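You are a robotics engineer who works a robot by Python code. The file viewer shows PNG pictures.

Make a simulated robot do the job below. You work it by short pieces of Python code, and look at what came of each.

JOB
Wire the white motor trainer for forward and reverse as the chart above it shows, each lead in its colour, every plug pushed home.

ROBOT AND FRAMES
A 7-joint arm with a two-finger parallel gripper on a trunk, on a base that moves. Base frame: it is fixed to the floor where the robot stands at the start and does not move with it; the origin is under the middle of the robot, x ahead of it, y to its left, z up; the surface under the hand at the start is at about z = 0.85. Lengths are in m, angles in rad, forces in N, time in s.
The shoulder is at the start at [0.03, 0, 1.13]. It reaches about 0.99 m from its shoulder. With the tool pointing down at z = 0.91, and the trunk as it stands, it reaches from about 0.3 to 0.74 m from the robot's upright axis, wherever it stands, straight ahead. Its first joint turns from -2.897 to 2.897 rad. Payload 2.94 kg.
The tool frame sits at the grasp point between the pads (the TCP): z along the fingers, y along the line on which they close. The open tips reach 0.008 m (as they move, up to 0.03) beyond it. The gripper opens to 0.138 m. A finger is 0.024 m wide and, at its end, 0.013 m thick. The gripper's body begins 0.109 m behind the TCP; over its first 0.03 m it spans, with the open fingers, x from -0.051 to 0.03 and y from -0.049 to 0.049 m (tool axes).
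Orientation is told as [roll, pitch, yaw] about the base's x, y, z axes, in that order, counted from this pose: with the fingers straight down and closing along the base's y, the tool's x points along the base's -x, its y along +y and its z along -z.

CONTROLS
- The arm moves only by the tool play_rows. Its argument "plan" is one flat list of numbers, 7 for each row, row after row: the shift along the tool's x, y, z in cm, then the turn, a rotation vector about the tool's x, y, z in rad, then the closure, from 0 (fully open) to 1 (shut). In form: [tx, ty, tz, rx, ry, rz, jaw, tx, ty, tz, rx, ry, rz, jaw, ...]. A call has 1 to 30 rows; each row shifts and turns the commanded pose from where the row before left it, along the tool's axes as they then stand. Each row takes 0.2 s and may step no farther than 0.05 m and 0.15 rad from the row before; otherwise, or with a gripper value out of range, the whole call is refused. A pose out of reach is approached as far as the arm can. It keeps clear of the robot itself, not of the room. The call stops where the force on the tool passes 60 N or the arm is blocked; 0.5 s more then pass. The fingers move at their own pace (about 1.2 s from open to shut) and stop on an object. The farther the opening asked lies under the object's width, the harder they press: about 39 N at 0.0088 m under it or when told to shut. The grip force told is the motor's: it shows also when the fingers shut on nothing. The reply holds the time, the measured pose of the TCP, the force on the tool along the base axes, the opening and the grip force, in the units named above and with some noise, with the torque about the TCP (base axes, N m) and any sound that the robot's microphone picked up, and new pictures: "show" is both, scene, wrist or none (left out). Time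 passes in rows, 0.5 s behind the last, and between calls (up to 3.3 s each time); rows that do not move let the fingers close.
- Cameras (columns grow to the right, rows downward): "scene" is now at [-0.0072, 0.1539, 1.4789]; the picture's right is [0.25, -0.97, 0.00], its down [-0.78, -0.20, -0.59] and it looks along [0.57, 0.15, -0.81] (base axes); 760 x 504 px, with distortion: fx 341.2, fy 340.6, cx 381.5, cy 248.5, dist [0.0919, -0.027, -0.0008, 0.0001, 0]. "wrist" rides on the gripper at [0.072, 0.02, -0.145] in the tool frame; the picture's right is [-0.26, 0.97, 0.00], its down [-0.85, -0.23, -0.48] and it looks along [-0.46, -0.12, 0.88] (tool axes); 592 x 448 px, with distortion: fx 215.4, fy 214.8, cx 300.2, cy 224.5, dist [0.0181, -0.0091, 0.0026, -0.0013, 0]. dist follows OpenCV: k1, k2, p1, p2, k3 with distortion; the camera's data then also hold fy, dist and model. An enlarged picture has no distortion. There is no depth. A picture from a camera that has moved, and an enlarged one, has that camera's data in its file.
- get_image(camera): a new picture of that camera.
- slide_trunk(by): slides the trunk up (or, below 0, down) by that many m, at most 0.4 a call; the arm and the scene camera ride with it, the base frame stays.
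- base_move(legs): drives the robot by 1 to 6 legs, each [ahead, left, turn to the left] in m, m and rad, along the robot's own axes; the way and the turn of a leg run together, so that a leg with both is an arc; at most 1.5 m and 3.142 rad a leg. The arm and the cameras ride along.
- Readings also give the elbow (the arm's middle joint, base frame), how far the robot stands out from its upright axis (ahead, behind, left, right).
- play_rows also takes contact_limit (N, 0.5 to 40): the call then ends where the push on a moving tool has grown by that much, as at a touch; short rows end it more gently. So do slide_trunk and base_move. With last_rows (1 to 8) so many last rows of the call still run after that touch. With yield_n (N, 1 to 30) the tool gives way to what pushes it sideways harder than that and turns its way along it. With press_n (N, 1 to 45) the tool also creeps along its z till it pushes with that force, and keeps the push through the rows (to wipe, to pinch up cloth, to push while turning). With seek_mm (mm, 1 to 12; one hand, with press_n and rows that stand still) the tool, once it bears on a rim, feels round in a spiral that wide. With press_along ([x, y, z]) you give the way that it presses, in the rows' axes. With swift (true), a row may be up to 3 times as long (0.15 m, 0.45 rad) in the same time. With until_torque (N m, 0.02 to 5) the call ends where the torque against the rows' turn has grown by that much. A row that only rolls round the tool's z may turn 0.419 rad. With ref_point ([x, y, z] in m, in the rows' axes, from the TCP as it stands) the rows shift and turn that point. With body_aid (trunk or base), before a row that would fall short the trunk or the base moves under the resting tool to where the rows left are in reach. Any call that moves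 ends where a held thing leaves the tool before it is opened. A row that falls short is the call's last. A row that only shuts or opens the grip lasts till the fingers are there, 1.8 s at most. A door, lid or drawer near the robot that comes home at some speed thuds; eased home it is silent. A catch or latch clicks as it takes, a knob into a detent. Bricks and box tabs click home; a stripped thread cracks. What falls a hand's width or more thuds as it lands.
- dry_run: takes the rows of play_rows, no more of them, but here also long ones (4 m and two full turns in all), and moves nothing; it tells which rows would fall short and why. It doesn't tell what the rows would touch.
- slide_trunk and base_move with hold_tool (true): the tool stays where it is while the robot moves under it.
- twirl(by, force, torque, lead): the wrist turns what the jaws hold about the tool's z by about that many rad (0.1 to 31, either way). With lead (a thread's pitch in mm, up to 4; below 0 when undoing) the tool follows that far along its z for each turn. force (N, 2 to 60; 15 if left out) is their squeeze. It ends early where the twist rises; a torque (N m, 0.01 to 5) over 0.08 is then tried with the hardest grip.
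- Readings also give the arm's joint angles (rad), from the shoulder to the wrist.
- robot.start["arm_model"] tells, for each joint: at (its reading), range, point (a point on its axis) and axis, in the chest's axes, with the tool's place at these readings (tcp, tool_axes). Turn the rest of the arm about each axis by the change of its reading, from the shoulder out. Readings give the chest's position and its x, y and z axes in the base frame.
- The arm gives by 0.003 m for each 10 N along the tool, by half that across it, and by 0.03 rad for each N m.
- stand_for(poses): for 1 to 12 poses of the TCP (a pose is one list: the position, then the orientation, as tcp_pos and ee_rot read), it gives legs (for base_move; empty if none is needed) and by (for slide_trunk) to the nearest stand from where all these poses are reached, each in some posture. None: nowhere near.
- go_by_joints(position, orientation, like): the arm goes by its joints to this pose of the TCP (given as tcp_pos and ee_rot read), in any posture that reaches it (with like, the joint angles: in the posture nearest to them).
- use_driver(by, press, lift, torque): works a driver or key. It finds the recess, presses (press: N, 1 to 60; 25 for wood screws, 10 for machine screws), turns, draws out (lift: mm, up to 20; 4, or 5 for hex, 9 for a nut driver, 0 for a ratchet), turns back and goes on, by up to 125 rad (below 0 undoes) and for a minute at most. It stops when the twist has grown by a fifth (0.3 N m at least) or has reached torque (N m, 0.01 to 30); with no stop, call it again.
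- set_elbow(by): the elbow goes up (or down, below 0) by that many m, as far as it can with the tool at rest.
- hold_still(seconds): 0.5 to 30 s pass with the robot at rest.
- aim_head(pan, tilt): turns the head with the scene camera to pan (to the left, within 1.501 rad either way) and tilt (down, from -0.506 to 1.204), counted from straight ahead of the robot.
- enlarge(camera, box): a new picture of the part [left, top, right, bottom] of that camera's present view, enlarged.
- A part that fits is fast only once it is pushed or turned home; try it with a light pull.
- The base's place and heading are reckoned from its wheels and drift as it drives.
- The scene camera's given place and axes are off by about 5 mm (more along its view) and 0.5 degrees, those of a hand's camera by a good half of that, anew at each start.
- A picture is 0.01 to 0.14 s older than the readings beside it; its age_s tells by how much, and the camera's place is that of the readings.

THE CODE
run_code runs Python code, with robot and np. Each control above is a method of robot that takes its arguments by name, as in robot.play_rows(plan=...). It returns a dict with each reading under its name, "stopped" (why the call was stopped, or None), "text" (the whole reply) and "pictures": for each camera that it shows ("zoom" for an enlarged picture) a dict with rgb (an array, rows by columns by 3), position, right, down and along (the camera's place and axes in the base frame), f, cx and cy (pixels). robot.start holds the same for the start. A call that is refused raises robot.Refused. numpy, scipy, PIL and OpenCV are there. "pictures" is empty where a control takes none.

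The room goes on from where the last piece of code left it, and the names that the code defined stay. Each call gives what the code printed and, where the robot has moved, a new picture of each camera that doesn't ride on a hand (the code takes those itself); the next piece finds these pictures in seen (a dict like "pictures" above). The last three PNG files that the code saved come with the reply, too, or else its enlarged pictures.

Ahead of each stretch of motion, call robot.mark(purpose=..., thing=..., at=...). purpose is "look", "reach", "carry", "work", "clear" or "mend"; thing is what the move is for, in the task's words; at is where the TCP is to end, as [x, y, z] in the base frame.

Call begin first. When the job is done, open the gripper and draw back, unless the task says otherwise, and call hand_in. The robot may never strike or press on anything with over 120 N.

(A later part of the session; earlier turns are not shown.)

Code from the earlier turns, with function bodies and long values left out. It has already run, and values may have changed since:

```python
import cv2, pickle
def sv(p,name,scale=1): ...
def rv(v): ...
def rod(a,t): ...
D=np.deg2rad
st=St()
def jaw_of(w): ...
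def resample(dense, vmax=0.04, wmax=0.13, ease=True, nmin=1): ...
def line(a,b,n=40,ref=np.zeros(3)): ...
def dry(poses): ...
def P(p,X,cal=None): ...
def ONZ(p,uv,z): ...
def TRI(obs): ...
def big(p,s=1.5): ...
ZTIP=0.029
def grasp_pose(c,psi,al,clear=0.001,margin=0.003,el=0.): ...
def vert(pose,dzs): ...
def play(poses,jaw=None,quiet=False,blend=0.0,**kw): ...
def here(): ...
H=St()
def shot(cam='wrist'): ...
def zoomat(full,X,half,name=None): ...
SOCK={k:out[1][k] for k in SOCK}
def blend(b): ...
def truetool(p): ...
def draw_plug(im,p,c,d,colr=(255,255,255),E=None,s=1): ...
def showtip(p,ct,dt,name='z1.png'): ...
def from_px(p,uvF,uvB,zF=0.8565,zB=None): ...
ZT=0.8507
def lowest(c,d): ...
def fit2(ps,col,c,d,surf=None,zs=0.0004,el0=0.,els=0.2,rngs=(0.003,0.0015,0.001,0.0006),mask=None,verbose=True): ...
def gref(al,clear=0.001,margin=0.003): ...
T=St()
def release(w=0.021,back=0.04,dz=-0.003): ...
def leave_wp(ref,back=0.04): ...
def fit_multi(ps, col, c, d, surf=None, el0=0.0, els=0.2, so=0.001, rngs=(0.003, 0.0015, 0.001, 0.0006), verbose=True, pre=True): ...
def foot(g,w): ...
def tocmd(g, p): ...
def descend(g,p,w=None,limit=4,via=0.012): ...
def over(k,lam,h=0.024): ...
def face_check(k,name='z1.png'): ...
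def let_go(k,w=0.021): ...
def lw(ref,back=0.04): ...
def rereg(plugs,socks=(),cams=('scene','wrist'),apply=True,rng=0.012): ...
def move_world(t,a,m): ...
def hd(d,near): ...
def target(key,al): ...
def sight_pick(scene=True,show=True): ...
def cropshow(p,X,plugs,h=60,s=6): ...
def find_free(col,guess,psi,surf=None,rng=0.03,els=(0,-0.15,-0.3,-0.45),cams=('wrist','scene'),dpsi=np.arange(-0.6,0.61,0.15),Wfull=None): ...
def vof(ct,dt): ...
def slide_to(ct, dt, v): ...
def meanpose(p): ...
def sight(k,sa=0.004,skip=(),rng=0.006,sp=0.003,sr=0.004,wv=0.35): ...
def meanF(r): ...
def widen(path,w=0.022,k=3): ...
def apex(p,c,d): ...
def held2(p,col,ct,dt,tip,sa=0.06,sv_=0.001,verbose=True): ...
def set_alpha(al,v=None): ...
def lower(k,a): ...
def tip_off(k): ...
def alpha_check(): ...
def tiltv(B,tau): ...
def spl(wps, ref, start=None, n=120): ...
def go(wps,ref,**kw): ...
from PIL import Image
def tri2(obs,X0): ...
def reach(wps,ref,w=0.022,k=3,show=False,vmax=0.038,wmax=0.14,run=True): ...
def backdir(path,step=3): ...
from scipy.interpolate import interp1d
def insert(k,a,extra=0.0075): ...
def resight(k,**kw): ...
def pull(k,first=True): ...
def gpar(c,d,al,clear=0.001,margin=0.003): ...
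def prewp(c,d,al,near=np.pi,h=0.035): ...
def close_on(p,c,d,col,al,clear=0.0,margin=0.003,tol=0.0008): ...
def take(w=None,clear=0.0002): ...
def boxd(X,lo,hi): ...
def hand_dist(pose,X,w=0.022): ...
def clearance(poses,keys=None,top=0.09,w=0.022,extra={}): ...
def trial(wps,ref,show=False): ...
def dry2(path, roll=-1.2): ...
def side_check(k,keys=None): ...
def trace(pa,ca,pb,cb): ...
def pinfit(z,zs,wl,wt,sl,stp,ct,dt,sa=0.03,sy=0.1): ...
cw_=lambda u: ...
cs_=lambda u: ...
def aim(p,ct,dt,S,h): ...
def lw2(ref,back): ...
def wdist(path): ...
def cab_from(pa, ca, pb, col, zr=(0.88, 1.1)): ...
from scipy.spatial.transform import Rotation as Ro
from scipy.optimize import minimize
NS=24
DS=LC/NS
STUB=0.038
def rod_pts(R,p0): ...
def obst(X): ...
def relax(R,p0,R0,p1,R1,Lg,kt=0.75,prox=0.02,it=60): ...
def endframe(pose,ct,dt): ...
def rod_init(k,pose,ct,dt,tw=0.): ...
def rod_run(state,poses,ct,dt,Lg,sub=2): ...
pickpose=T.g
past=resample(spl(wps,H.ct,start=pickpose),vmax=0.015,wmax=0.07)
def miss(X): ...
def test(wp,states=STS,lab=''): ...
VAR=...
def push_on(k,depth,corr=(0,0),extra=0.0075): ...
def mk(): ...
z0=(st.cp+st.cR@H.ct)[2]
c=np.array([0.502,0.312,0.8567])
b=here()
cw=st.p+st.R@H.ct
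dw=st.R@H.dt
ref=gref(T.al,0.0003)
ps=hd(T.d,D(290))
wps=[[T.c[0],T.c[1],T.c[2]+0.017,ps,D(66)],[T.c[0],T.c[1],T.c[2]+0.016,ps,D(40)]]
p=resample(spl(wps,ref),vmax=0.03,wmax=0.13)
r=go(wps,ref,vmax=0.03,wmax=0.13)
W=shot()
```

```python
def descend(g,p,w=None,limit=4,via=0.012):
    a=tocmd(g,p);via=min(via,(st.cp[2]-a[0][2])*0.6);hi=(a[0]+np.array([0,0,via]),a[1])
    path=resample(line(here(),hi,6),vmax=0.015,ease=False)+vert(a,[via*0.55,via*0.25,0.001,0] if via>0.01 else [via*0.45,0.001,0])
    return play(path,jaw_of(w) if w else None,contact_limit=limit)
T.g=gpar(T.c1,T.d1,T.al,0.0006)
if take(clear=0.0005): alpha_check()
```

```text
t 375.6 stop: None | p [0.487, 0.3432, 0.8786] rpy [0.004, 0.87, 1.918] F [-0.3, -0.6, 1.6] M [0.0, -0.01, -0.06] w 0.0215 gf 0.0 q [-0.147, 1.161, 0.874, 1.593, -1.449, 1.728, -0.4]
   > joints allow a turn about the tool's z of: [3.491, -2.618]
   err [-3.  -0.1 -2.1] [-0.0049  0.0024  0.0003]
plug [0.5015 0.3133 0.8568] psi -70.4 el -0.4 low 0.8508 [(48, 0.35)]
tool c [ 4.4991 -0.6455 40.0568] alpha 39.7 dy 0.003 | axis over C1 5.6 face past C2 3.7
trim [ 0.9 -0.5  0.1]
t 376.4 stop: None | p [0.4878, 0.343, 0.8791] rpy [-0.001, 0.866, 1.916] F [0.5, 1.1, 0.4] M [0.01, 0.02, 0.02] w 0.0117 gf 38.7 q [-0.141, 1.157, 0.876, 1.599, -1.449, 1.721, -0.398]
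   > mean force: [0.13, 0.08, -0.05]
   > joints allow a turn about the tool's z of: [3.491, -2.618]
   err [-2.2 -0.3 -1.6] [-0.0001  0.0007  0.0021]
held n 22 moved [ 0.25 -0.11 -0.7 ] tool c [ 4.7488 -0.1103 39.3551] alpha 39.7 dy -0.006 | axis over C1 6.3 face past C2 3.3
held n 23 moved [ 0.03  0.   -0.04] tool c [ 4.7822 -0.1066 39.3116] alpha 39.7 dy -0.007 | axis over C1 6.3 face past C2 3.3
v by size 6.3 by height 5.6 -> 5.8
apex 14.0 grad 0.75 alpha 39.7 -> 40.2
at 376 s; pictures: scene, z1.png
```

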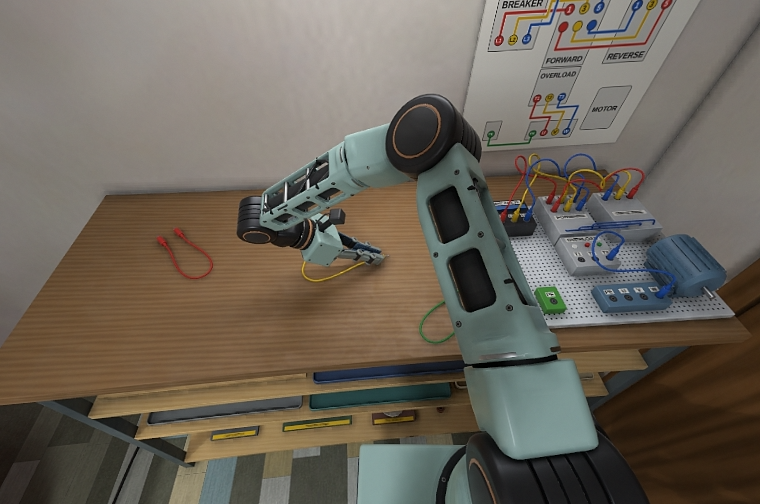

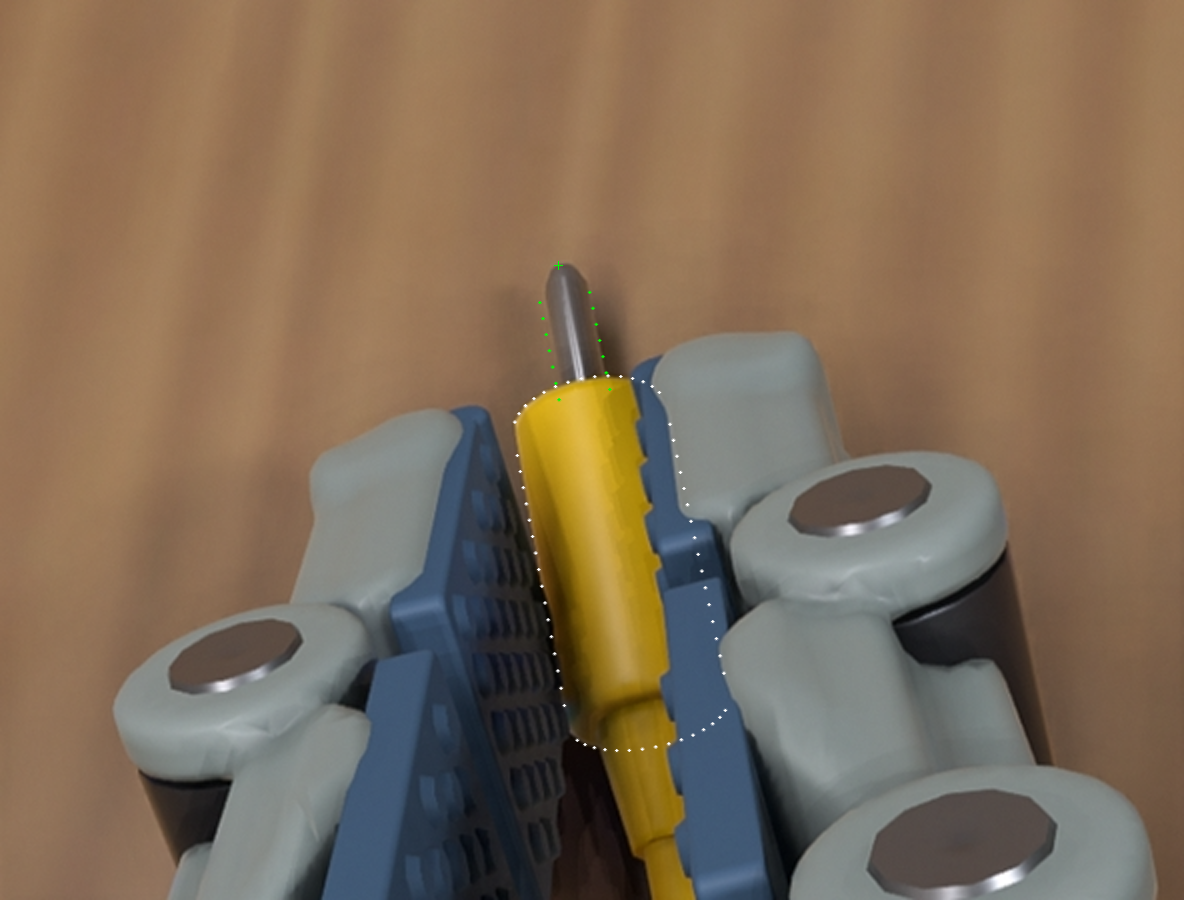

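```python
S=shot('scene');zy=zoomat(S,np.array([295.,222.]),63)
U=np.array([ONZ(zy,np.array(u,float),0.8525) for u in [(388,298),(365,277),(335,259),(300,243),(265,220),(238,195),(226,165),(236,138),(262,119),(295,115),(330,121),(365,140),(395,168),(420,200),(443,229),(466,250)]])[:,:2]
from scipy.interpolate import UnivariateSpline
s_=np.r_[0,np.cumsum(np.linalg.norm(np.diff(U,axis=0),axis=1))];print('length',s_[-1])
fx=[UnivariateSpline(s_,U[:,i],k=5,s=4e-6) for i in (0,1)];ss=(np.arange(NS)+0.5)/NS*s_[-1]
th=np.unwrap(np.arctan2(fx[1](ss,1),fx[0](ss,1)));th=np.r_[D(43.7),th,D(43.7-180)];dth=np.diff(th);dth=(dth+dth[::-1])/2;print(np.round(np.degrees(dth)),np.degrees(dth.sum()))
```

```text
length 0.3067059341276511
[ -0.   7.   3.   1.  -0.  -2.  -5.  -8. -12. -15. -19. -25. -29. -25. -19. -15. -12.  -8.  -5.  -2.  -0.   1.   3.   7.  -0.] -180.0
at 376 s; pictures: 1125_zoom.png
```

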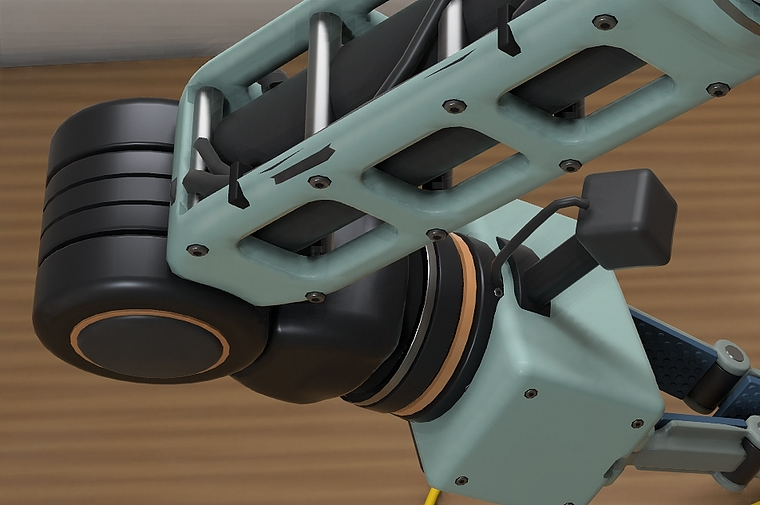

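```python
class M: pass
M.k0=np.zeros((NS+1,3));M.rho=0.
def relax(R,p0,R0,p1,R1,Lg,kt=0.75,prox=0.02,it=60):
    w=1/Lg**3;K=np.array([1,1,kt]);KP=3e7;R1=R1@rv(np.array([0,0,M.rho]));Q0=Ro.from_rotvec(-M.k0).as_matrix()
    def f(x):
        x=x.reshape(NS,3);Rn=Ro.from_rotvec(x).as_matrix()@R;A=np.concatenate([R0[None],Rn,R1[None]])
        om=Ro.from_matrix(Q0@np.transpose(A[:-1],(0,2,1))@A[1:]).as_rotvec();ln=np.r_[0.5,np.ones(NS-1),0.5]*DS
        e=0.5*((om**2*K).sum(1)/ln).sum();m=om*K/ln[:,None]
        m1=m-0.5*np.cross(om,m);mw=np.einsum('nij,nj->ni',A[1:],m1)
        g=mw[:-1]-mw[1:]
        X=rod_pts(Rn,p0);F=np.zeros_like(X);F[:,2]+=w*DS;e+=w*DS*X[:,2].sum()
        eo,go_=obst(X);e+=eo*2e6;F+=go_*2e6
        de=X[-1]-p1;e+=0.5*KP*de@de*0.1;F[-1]+=KP*de*0.1
        Fs=np.cumsum(F[::-1],0)[::-1][1:];g+=np.cross(Rn[:,:,2]*DS,Fs)
        g=g-0.5*np.cross(x,g)
        e+=0.5*prox*(x**2).sum();g+=prox*x
        return e,g.ravel()
    s=minimize(f,np.zeros(NS*3),jac=True,method='L-BFGS-B',options=dict(maxiter=it,maxcor=30));M.E=s.fun;return Ro.from_rotvec(s.x.reshape(NS,3)).as_matrix()@R
def rod_init2(k,pose,ct,dt,lam1,side,rho,frac=1.):
    M.k0=np.zeros((NS+1,3));M.k0[:,0]=dth*(1 if side=='left' else -1)*frac;M.rho=rho
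    p0=SOCK[k]+[0,0,STUB];p1,R1=endframe(pose,ct,dt);u=p1-p0;ps=np.arctan2(u[1],u[0]);Rz=rod([0,0,1.],ps)
    th=np.interp(np.arange(NS),[0,3,8,16,NS-1],[0.3,1.5,2.0,2.0,1.9]);t0=D(lam1)-ps;t1=np.pi+rho
    R=np.array([Rz@rod([0,1.,0],t)@rod([0,0,1.],t0+(t1-t0)*(i+0.5)/NS) for i,t in enumerate(th)])
    return R,p0,rod([0,0,1.],D(lam1))
ctb=np.array([0.0053,-0.0003,0.039]);dtb=np.array([np.sin(D(43)),0,np.cos(D(43))])
keep=st.tilt.copy();st.tilt=np.zeros(2)
swing=resample(spl([[w[0],w[1],w[2],w[3],D(133),*w[5:]] for w in VAR['H']],ctb,start=past[-1]),vmax=0.015,wmax=0.07);st.tilt=keep
for frac in (1.,0.6):
  for Lg in (0.055,0.065,0.075):
    for rho in (-130,-80,-30):
        s0=rod_init2('T3',pickpose,ctb,dtb,205,'right',D(rho),frac);s0,o0=rod_run(s0,[pickpose]*3,ctb,dtb,Lg);E0=M.E;s1,o=rod_run(s0,past,ctb,dtb,Lg,sub=1);s2,o2=rod_run(s1,swing,ctb,dtb,Lg,sub=1)
        print(frac,Lg,rho,'E %.1f'%E0,'laid',np.round(o0[-1][12],3),'miss %.1f'%miss(o[-1]).mean(),np.round(o[-1][12],3),'after swing',np.round(o2[-1][12],3))
```

```text
1.0 0.055 -130 E 1785.2 laid [ 0.422 -0.076  0.881] miss 62.5 [ 0.445 -0.254  0.879] after swing [ 0.463 -0.302  0.955]
1.0 0.055 -80 E 1777.7 laid [ 0.523 -0.089  0.877] miss 28.7 [ 0.377 -0.119  0.916] after swing [ 0.377 -0.119  0.916]
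1.0 0.055 -30 E 1768.1 laid [ 0.518 -0.09   0.873] miss 25.6 [ 0.389 -0.119  0.911] after swing [ 0.388 -0.119  0.911]
1.0 0.065 -130 E 1111.5 laid [ 0.417 -0.062  0.922] miss 62.3 [ 0.458 -0.302  0.958] after swing [ 0.458 -0.302  0.959]
1.0 0.065 -80 E 1106.5 laid [ 0.536 -0.079  0.911] miss 47.8 [ 0.377 -0.111  0.992] after swing [ 0.451 -0.302  0.967]
1.0 0.065 -30 E 1099.5 laid [ 0.532 -0.084  0.9  ] miss 39.5 [ 0.385 -0.107  0.983] after swing [ 0.448 -0.3    0.976]
1.0 0.075 -130 E 741.6 laid [ 0.456 -0.049  0.968] miss 61.9 [ 0.456 -0.274  1.034] after swing [ 0.456 -0.276  1.032]
1.0 0.075 -80 E 739.3 laid [ 0.526 -0.064  0.95 ] miss 61.7 [ 0.446 -0.258  1.049] after swing [ 0.446 -0.26   1.047]
1.0 0.075 -30 E 735.2 laid [ 0.534 -0.073  0.929] miss 60.9 [ 0.434 -0.221  1.064] after swing [ 0.436 -0.228  1.062]
0.6 0.055 -130 E 1766.6 laid [ 0.424 -0.076  0.882] miss 62.4 [ 0.46  -0.301  0.955] after swing [ 0.46  -0.301  0.955]
0.6 0.055 -80 E 1761.0 laid [ 0.522 -0.088  0.879] miss 25.3 [ 0.381 -0.119  0.916] after swing [ 0.381 -0.119  0.916]
0.6 0.055 -30 E 1752.2 laid [ 0.519 -0.089  0.877] miss 22.5 [ 0.393 -0.119  0.91 ] after swing [ 0.393 -0.119  0.91 ]
0.6 0.065 -130 E 1093.7 laid [ 0.419 -0.064  0.92 ] miss 62.3 [ 0.458 -0.3    0.967] after swing [ 0.458 -0.3    0.966]
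0.6 0.065 -80 E 1089.6 laid [ 0.533 -0.079  0.915] miss 44.1 [ 0.377 -0.11   0.987] after swing [ 0.45  -0.301  0.968]
0.6 0.065 -30 E 1083.0 laid [ 0.53  -0.083  0.904] miss 36.1 [ 0.385 -0.106  0.975] after swing [ 0.444 -0.302  0.968]
0.6 0.075 -130 E 724.3 laid [ 0.451 -0.053  0.963] miss 61.8 [ 0.451 -0.262  1.045] after swing [ 0.453 -0.265  1.041]
0.6 0.075 -80 E 721.6 laid [ 0.518 -0.064  0.954] miss 61.8 [ 0.444 -0.254  1.051] after swing [ 0.446 -0.258  1.048]
0.6 0.075 -30 E 717.9 laid [ 0.528 -0.072  0.934] miss 61.6 [ 0.44  -0.243  1.057] after swing [ 0.443 -0.253  1.051]
at 376 s; pictures: none, as the robot has not moved
```

```python
blend(0.5);E_=np.pi/2+H.al
wps=[[0.498,0.322,0.895,D(288),D(44)],[0.50,0.345,1.04,D(268),D(66)],[0.492,0.285,1.165,D(232),D(96),*tiltv(130,10)],[0.477,0.175,1.19,D(200),D(118),*tiltv(115,21)],[0.468,0.098,1.19,D(186),E_-D(1),*tiltv(110,25)]]
p=resample(spl(wps,H.ct),vmax=0.034,wmax=0.135);backdir(p);print(wdist(p),dry2(p,2.2))
if dry(p)['text'].startswith('every'):
    robot.mark(purpose='carry',thing='yellow lead to OVERLOAD T2',at=list(SOCK['T2']+[-0.022,-0.005,0.058]))
    r=go(wps,H.ct,vmax=0.034,wmax=0.135)
```

```text
[0.499 0.317 0.875] B 110 tilt 88 tool z [ 0.24 -0.7  -0.67]
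[0.499 0.337 0.968] B 101 tilt 76 tool z [ 0.1  -0.58 -0.81]
[0.5   0.344 1.058] B 85 tilt 60 tool z [-0.03 -0.35 -0.94]
[0.496 0.316 1.132] B 71 tilt 47 tool z [ 0.03 -0.14 -0.99]
[0.49  0.272 1.171] B 65 tilt 34 tool z [ 0.23 -0.03 -0.97]
[0.481 0.206 1.188] B 75 tilt 25 tool z [ 0.48 -0.08 -0.87]
[0.47  0.114 1.19 ] B 104 tilt 24 tool z [ 0.71 -0.21 -0.68]
[0.468 0.098 1.19 ] B 107 tilt 25 tool z [ 0.73 -0.23 -0.64]
[0.55 0.55 0.56 0.58 0.59 0.61 0.62 0.62 0.61 0.6  0.59 0.57 0.55 0.53 0.5  0.47 0.44 0.4  0.37 0.35] (20, 'every row is in reach')
dry: every row is in reach
rows 20
dry: every row is in reach
t 380.9 stop: None | p [0.4408, 0.1073, 1.2179] rpy [-0.573, -0.696, 0.476] F [0.2, -0.2, -0.8] M [0.0, -0.01, 0.01] w 0.0117 gf 38.8 q [2.1, 0.628, 2.443, 2.299, -1.22, 0.89, 0.644]
   > joints allow a turn about the tool's z of: [2.443, -3.665]
   err [-1.2 -1.7 -0.7] [-0.0069  0.004   0.0011]
at 381 s; pictures: scene
```

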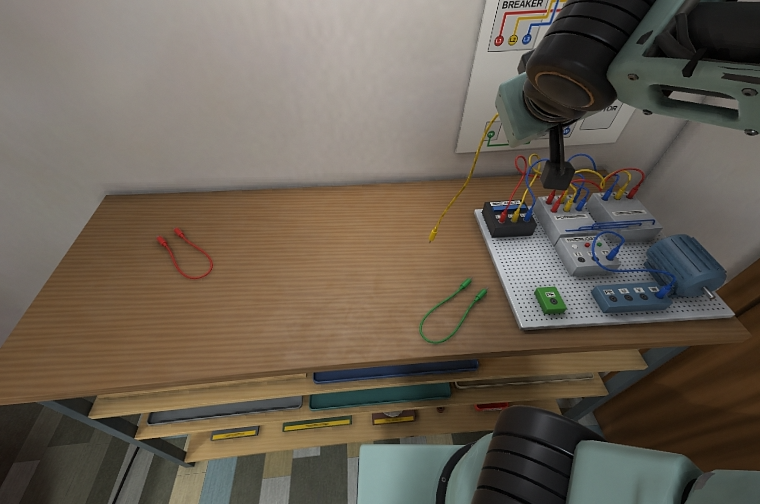

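```python
S=shot('scene');zs=zoomat(S,np.array([520.,235.]),110,'s.png');W=shot();sv(W,'w.png',1.5)
```

```text
at 384 s; pictures: s.png, w.png
```

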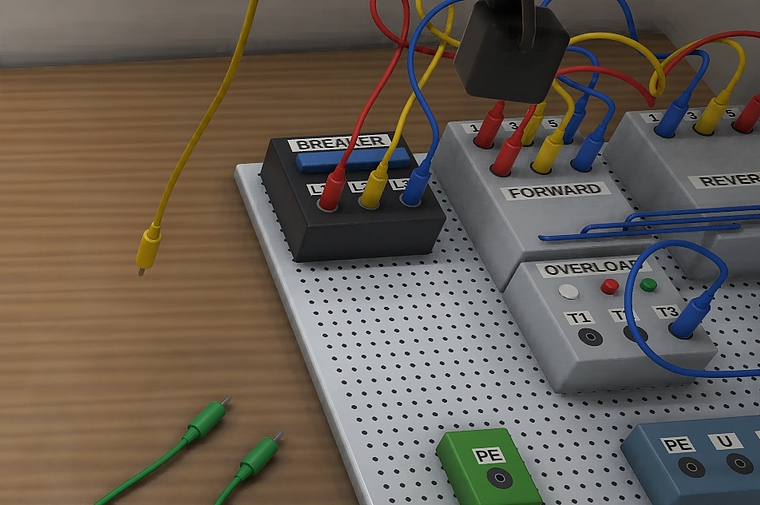

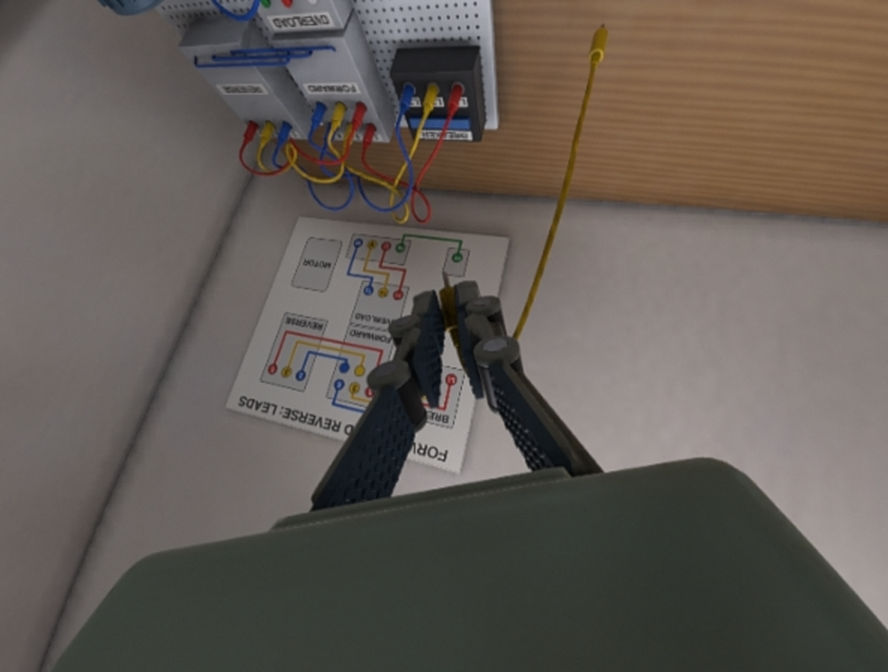

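```python
X,e=TRI([(zs,np.array([141.,275.])),(W,np.array([604.,25.])/1.5)]);print(X,e)
BL=np.array([[0.46,-0.174,0.945],[0.465,-0.165,0.962],[0.466,-0.146,0.972],[0.46,-0.122,0.977],[0.44,-0.10,0.975],[0.42,-0.095,0.97],[0.40,-0.105,0.962],[0.388,-0.13,0.955],[0.387,-0.165,0.953],[0.385,-0.2,0.955],[0.373,-0.228,0.95]])
im=zs['rgb'].copy()
for u in P(zs,BL): cv2.circle(im,tuple(np.round(u).astype(int).tolist()),2,(255,255,0),-1)
Image.fromarray(im).save('s.png')
BLd=interp1d(np.arange(len(BL)),BL,axis=0)(np.linspace(0,len(BL)-1,60))
dx=0.505-X[0];dy=0.145-X[1]
wps=[[0.468+dx,0.098+dy,1.19-(X[2]-ZT)-0.002,D(186),E_-D(2),*tiltv(108,24)],[0.458,-0.005,1.06,D(188),E_-D(3),*tiltv(95,20)],[0.446,-0.10,1.015,D(191),E_-D(1),*tiltv(90,11)],[0.443,-0.139,0.975,D(192),E_,*tiltv(90,4)],[0.452,-0.143,0.942,D(192),E_],over('T2',192)]
print(np.round(wps[0],3))
p=resample(spl(wps,H.ct),vmax=0.024,wmax=0.14);print(wdist(p),dry2(p,2.2));clearance(p,top=0.05,w=0.012,extra={'blue':BLd})
```

```text
[0.5065 0.1676 0.9017] [0.0003 0.0003]
[ 0.466  0.075  1.137  3.246  2.229 -0.398 -0.129]
[0.34 0.33 0.32 0.32 0.32 0.32 0.33 0.33 0.34 0.35 0.37 0.38 0.4  0.41 0.43 0.44 0.44 0.45] (18, 'every row is in reach')
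clear {'T3': (7.1, 17, 'finger'), 'blue': (2.7, 16, 'finger')}
at 385 s; pictures: scene, s.png
```

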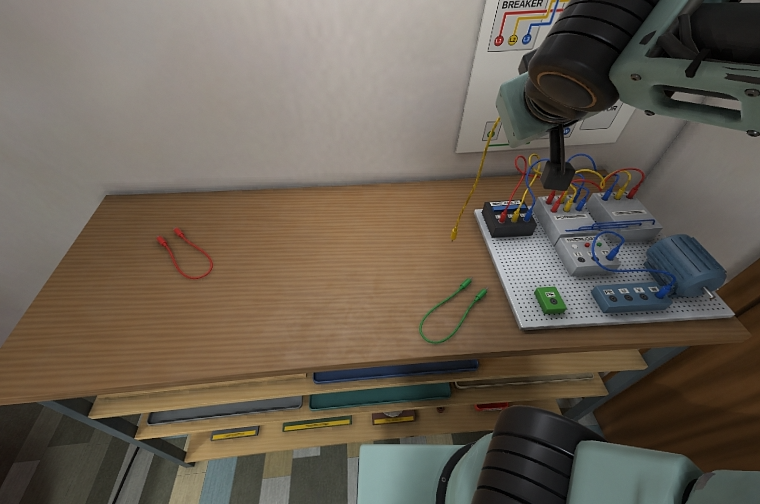

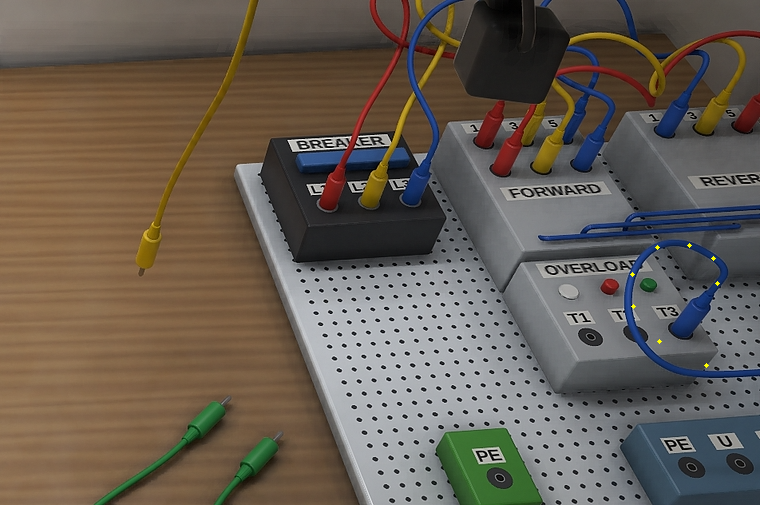

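```python
wps[0][1]+=0.006
r=go(wps,H.ct,vmax=0.023)
```

```text
rows 19
dry: every row is in reach
t 389.4 stop: None | p [0.4379, -0.1496, 0.957] rpy [-0.007, -0.691, 0.219] F [0.3, -0.2, 0.4] M [0.01, -0.01, 0.02] w 0.0117 gf 38.6 q [1.927, 1.281, 1.475, 1.974, -1.141, 0.7, -0.316]
   > joints allow a turn about the tool's z of: [5.061, -2.793]
   err [ 2.6 -1.5 -1.1] [-0.0056  0.0005  0.0051]
at 390 s; pictures: scene
```

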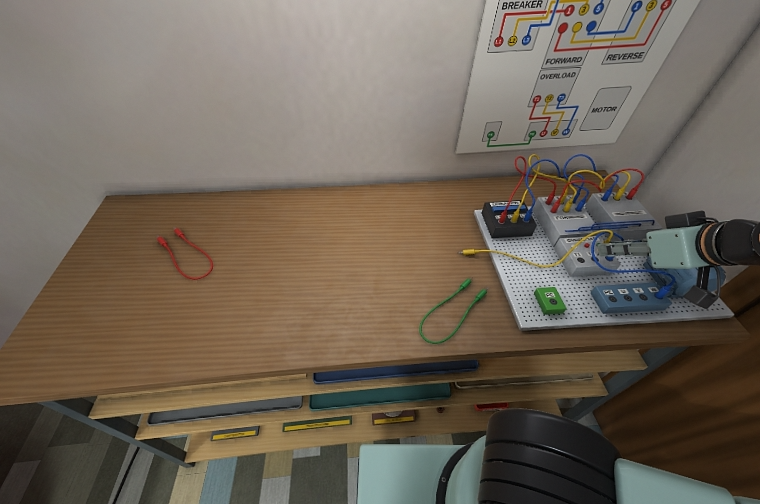

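```python
a=sight('T2',wv=0.15)
S=shot('scene');zs=zoomat(S,np.array([545.,255.]),100,'s.png')
```

```text
reg [-0.71 -0.69 -0.54  0.48  0.85  0.05] sd [0.24 0.46 0.38 3.74 1.21 0.85]
    {'MPE': [-0.1, -0.1], 'U': [0.1, 0.2], 'V': [-0.0, -0.1], 'PE': [0.0, -0.0]}
held n 22 moved [0.03 0.75 0.6 ] tool c [ 4.6147  0.584  40.4721] alpha 39.7 dy 0.021 | axis over C1 5.5 face past C2 4.1
v grasp 5.8 now 5.5; sideways slip 0.83
tip-socket [ 1.79 -0.55 10.44] tilt [-0.006 -0.    -0.   ]
at 395 s; pictures: z1.png, w.png, s.png
```

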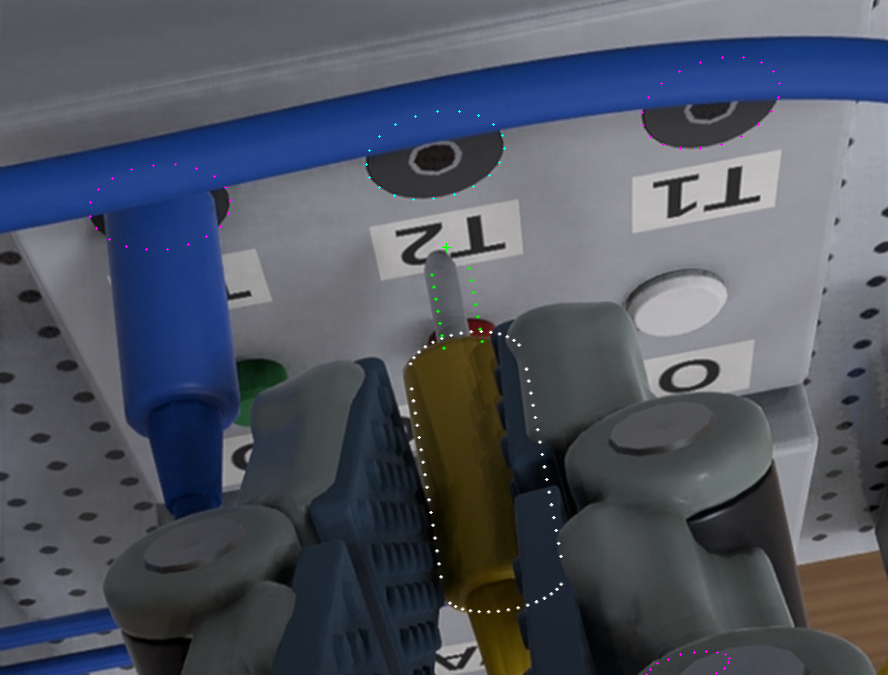

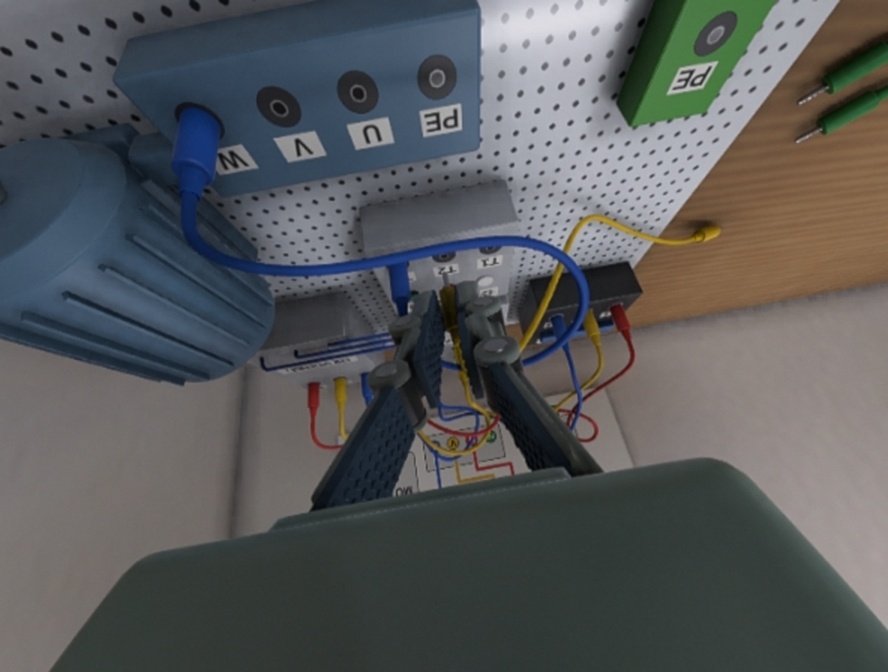

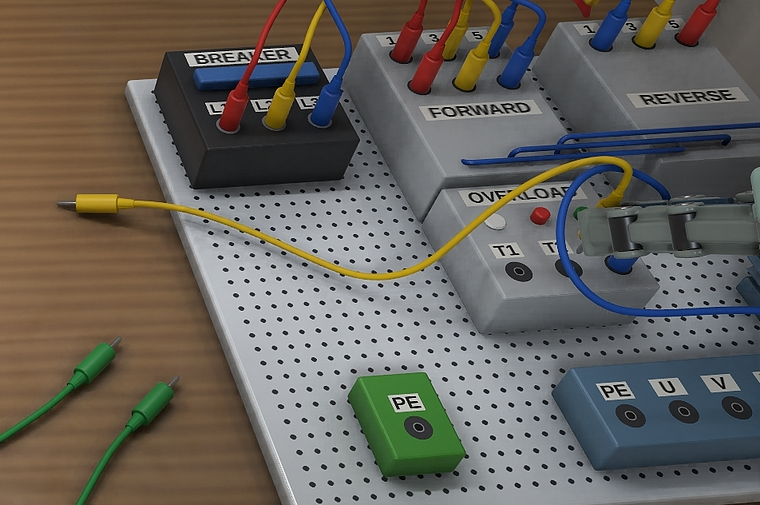

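```python
H.c2=H.ct.copy();H.d2=H.dt.copy();z=H.z
tp,tR=truetool(z);print('hole px',(P(z,SOCK['T2'])[0]+0.5)*1.5-0.5,'seen (436,157); tip px',(P(z,tp+tR@(H.c2+H.d2*0.014))[0]+0.5)*1.5-0.5,'seen (440,250)')
a=aim(z,H.c2,H.d2,SOCK['T2'],0.002);sv(draw_plug(big(z,1.5),z,tp+tR@H.c2,tR@H.d2,s=1.5),'z1.png')
```

```text
hole px [435.188  156.0743] seen (436,157); tip px [435.7822 252.3267] seen (440,250)
tip-socket [ 1.99 -1.71 10.74] tilt [0.002 0.002 0.   ]
at 395 s; pictures: z1.png
```

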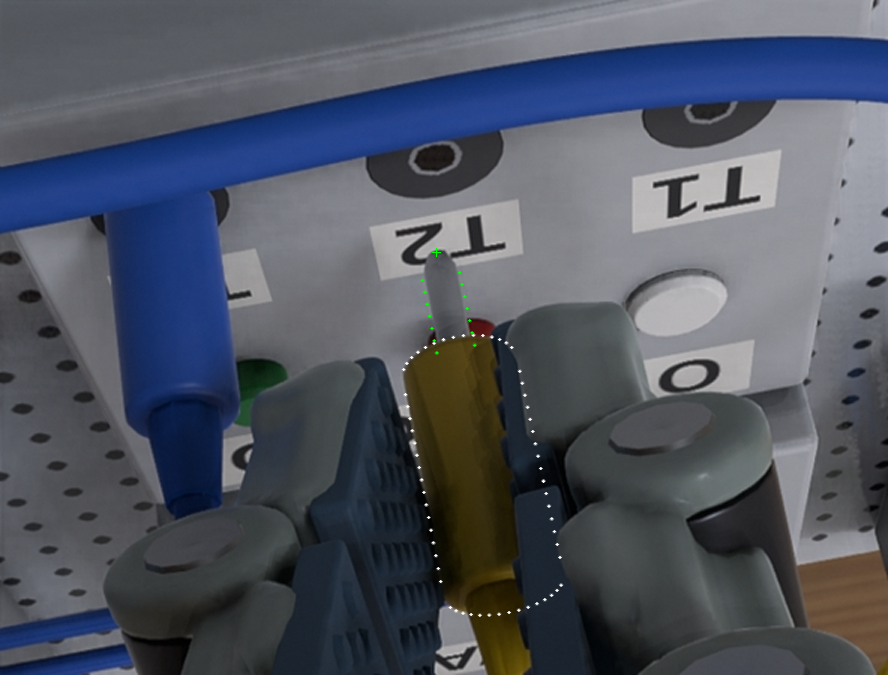

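```python
H.c2=H.c2+np.array([0,0.00025,0])+H.d2*0.00025;H.ct=H.c2.copy();a=aim(z,H.c2,H.d2,SOCK['T2'],0.002)
lower('T2',a);a=resight('T2')
```

```text
tip-socket [ 1.94 -1.47 10.49] tilt [0.002 0.002 0.   ]
t 395.7 stop: None | p [0.4338, -0.1482, 0.951] rpy [0.002, -0.694, 0.211] F [0.3, 0.7, 0.5] M [0.01, 0.0, -0.01] w 0.0117 gf 38.4 q [1.932, 1.29, 1.463, 1.979, -1.143, 0.691, -0.319]
   > joints allow a turn about the tool's z of: [5.061, -2.793]
   err [ 0.4 -1.5  0.3] [-0.0002 -0.0025  0.0028]
reg [-1.25 -2.04 -1.05 -3.16  2.29 -2.08] sd [0.21 0.15 0.09 0.93 0.98 0.75]
    {'T1': [0.2, -0.0], 'T2': [0.5, -0.0], 'MPE': [-0.1, -0.1], 'U': [-0.1, -0.1], 'V': [-0.2, 0.1], 'PE': [-0.1, 0.2]}
tip-socket [-0.49 -0.32  3.44] tilt [0.002 0.004 0.   ]
at 397 s; pictures: scene, z1.png
```

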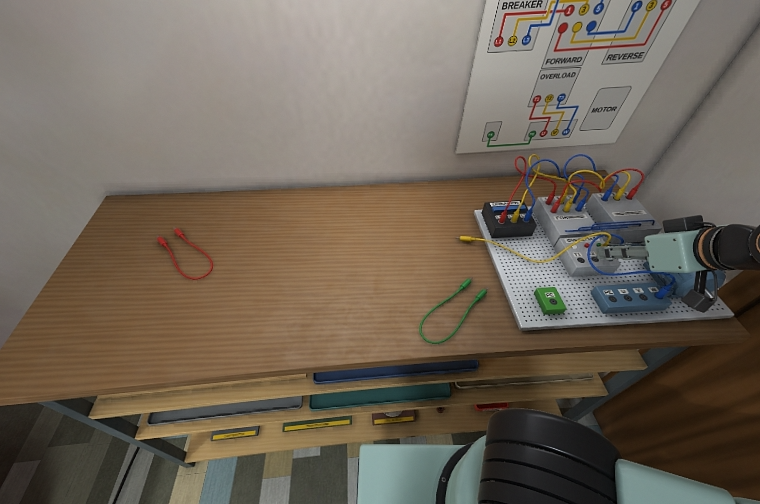

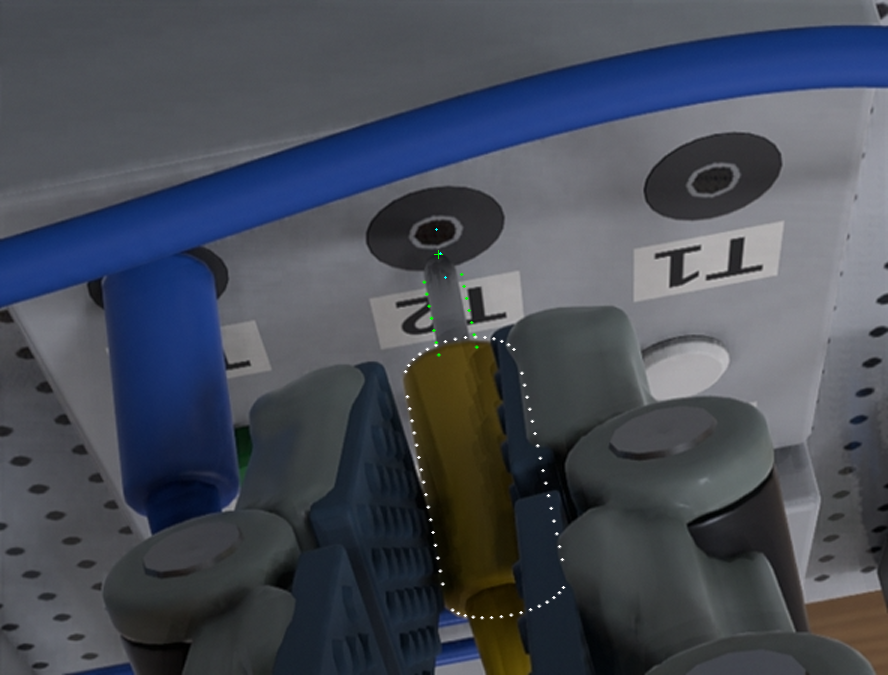

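```python
ok=insert('T2',a);print(ok,H.snap)
if H.snap: print(pull('T2'))
S=shot('scene');zs=zoomat(S,np.array([545.,245.]),100,'s.png');sv(H.W,'w.png',1.5)
```

```text
t 398.4 stop: None | p [0.4339, -0.1467, 0.9413] rpy [-0.001, -0.687, 0.212] F [0.3, -2.5, 2.2] M [-0.04, -0.06, -0.06] w 0.0117 gf 38.6 q [1.925, 1.299, 1.449, 1.984, -1.171, 0.686, -0.304]
   > joints allow a turn about the tool's z of: [5.061, -2.793]
   err [-0.2 -0.2 -0. ] [-0.0063  0.0001  0.0019]
t 400.0 stop: None | p [0.434, -0.1481, 0.9344] rpy [-0.006, -0.703, 0.212] F [-1.5, -1.8, 18.4] M [0.05, -0.37, -0.08] w 0.0117 gf 38.5 q [1.929, 1.311, 1.428, 1.99, -1.187, 0.654, -0.309]
   > joints allow a turn about the tool's z of: [5.061, -2.793]
   > heard: snap
   err [-1.  -1.8  8.6] [-0.0067 -0.0164 -0.0013]
held n 23 moved [-0.02  0.16 -0.36] tool c [ 4.7218  0.2396 39.7026] alpha 39.9 dy 0.006 | axis over C1 6.0 face past C2 3.5
face-socket [-1.17  0.37  0.49]
True True
t 400.9 stop: None | p [0.4344, -0.1461, 0.9355] rpy [-0.002, -0.681, 0.21] F [2.0, -3.9, -4.4] M [-0.18, -0.01, -0.11] w 0.0117 gf 38.7 q [1.92, 1.29, 1.431, 1.988, -1.176, 0.67, -0.297]
   > mean force: [2.23, -4.09, -4.74]
   > joints allow a turn about the tool's z of: [5.061, -2.793]
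   err [-0.6  0.2 -2.6] [-0.0083  0.0058 -0.0007]
held n 23 moved [-0.17  0.01 -0.15] tool c [ 4.5762  0.0909 39.9124] alpha 39.8 dy 0.003 | axis over C1 5.8 face past C2 3.6
face-socket [-1.07  0.36  0.58]
(np.True_, array([ 2.23, -4.09, -4.74]))
at 401 s; pictures: scene, z1.png, s.png, w.png
```

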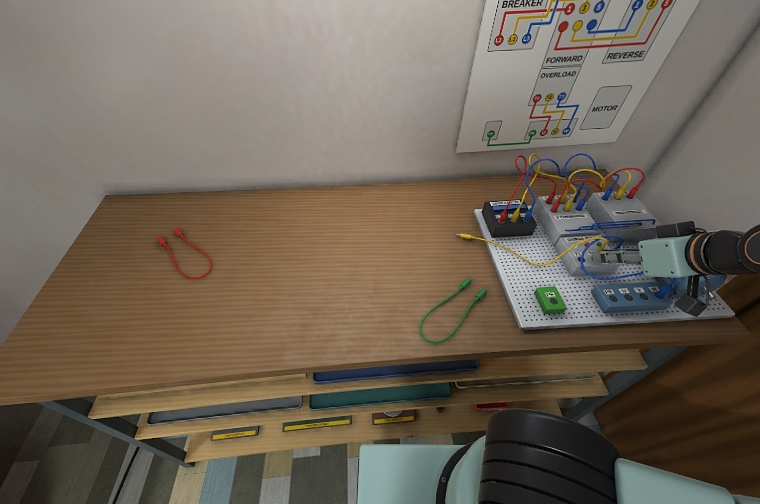

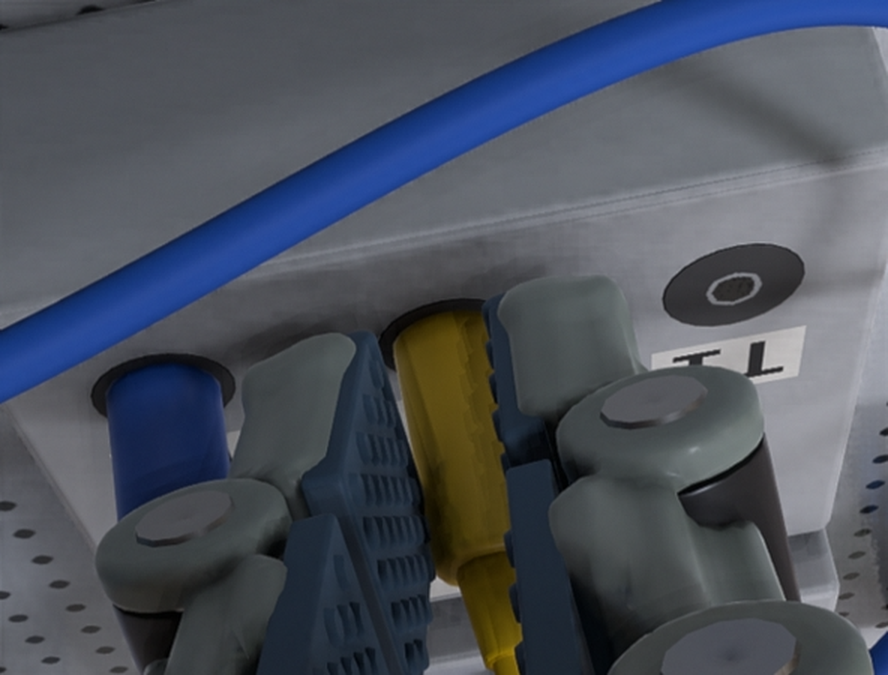

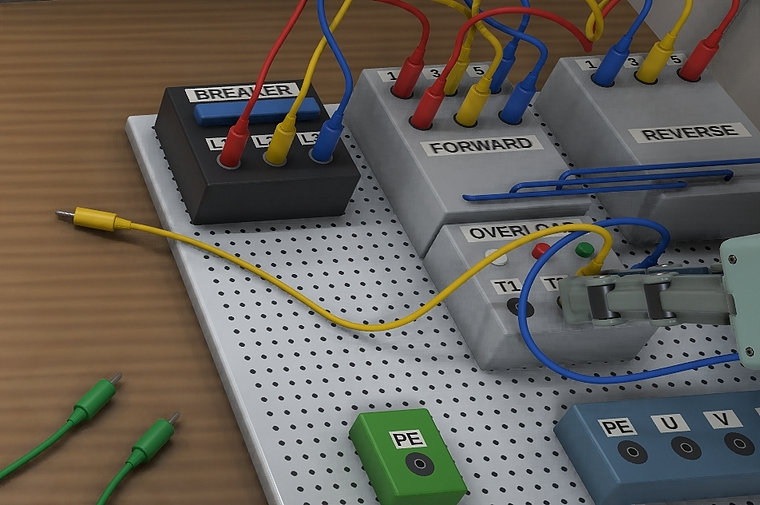

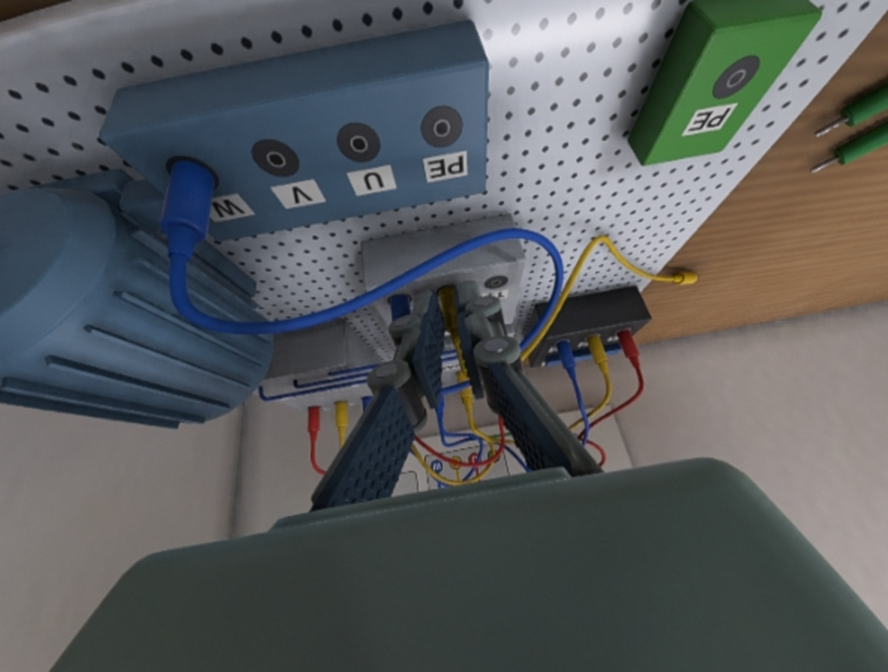

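```python
g=ONZ(zs,np.array([75.,216.]),0.858);print(g)
c,d=find_free('y',g,D(68),cams=('scene','wrist'),Wfull=H.W)
zw=zoomat(H.W,np.array([390.,200.]),90,'w.png')
cab_from(zs,[(135,226),(180,237),(230,262),(280,290),(330,318),(375,329),(420,312),(460,278),(500,247),(540,231),(580,228)],zw,'y',(0.85,1.0))
cab_from(zs,[(665,235),(630,221),(585,228),(550,255),(525,300),(530,345),(570,373),(630,379),(700,364)],zw,'b',(0.88,1.0))
```

```text
[0.5669 0.119  0.858 ]
scene coarse 0.73 [0.5679 0.1187 0.8567] [0.2318 0.9728 0.    ]
wrist coarse 0.68
plug [0.5695 0.1178 0.8565] psi 65.4 el -9.3 low 0.8507 [(48, 0.11), (48, 0.16)] off [[0.1, 0.3, -0.4], [-0.1, -0.3, 0.3]]
plug [0.5695 0.1178 0.8565] psi 65.4 el -9.3 low 0.8507 [(48, 0.12), (48, 0.17)] off [[0.1, 0.3, -0.4], [-0.1, -0.3, 0.3]]
(135, 226) [[0.55, 0.085, 0.867], [0.545, 0.087, 0.872]]
(180, 237) [[0.552, 0.052, 0.854], [0.531, 0.062, 0.877], [0.528, 0.063, 0.88], [0.523, 0.065, 0.885]]
(230, 262) [[0.529, 0.025, 0.855], [0.494, 0.044, 0.895]]
(280, 290) [[0.503, 0.001, 0.858]]
(330, 318) [[0.477, -0.022, 0.862]]
(375, 329) [[0.456, -0.037, 0.878]]
(420, 312) [[0.455, -0.057, 0.895], [0.436, -0.042, 0.919], [0.424, -0.033, 0.933], [0.422, -0.031, 0.936]]
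(460, 278) [[0.463, -0.075, 0.916]]
(500, 247) [[0.523, -0.137, 0.875], [0.47, -0.093, 0.935], [0.447, -0.074, 0.96], [0.445, -0.072, 0.962]]
(540, 231) [[0.506, -0.141, 0.908], [0.438, -0.082, 0.983]]
(580, 228) [[0.483, -0.143, 0.936]]
(665, 235) []
(630, 221) [[0.466, -0.152, 0.96]]
(585, 228) [[0.483, -0.146, 0.936]]
(550, 255) [[0.454, -0.11, 0.946], [0.443, -0.1, 0.958], [0.438, -0.095, 0.964]]
(525, 300) [[0.433, -0.094, 0.932]]
(530, 345) [[0.44, -0.121, 0.883], [0.412, -0.094, 0.919]]
(570, 373) [[0.398, -0.113, 0.913]]
(630, 379) [[0.383, -0.132, 0.928], [0.37, -0.117, 0.946]]
(700, 364) [[0.358, -0.132, 0.974], [0.349, -0.122, 0.986]]
at 401 s; pictures: z1.png, w.png
```

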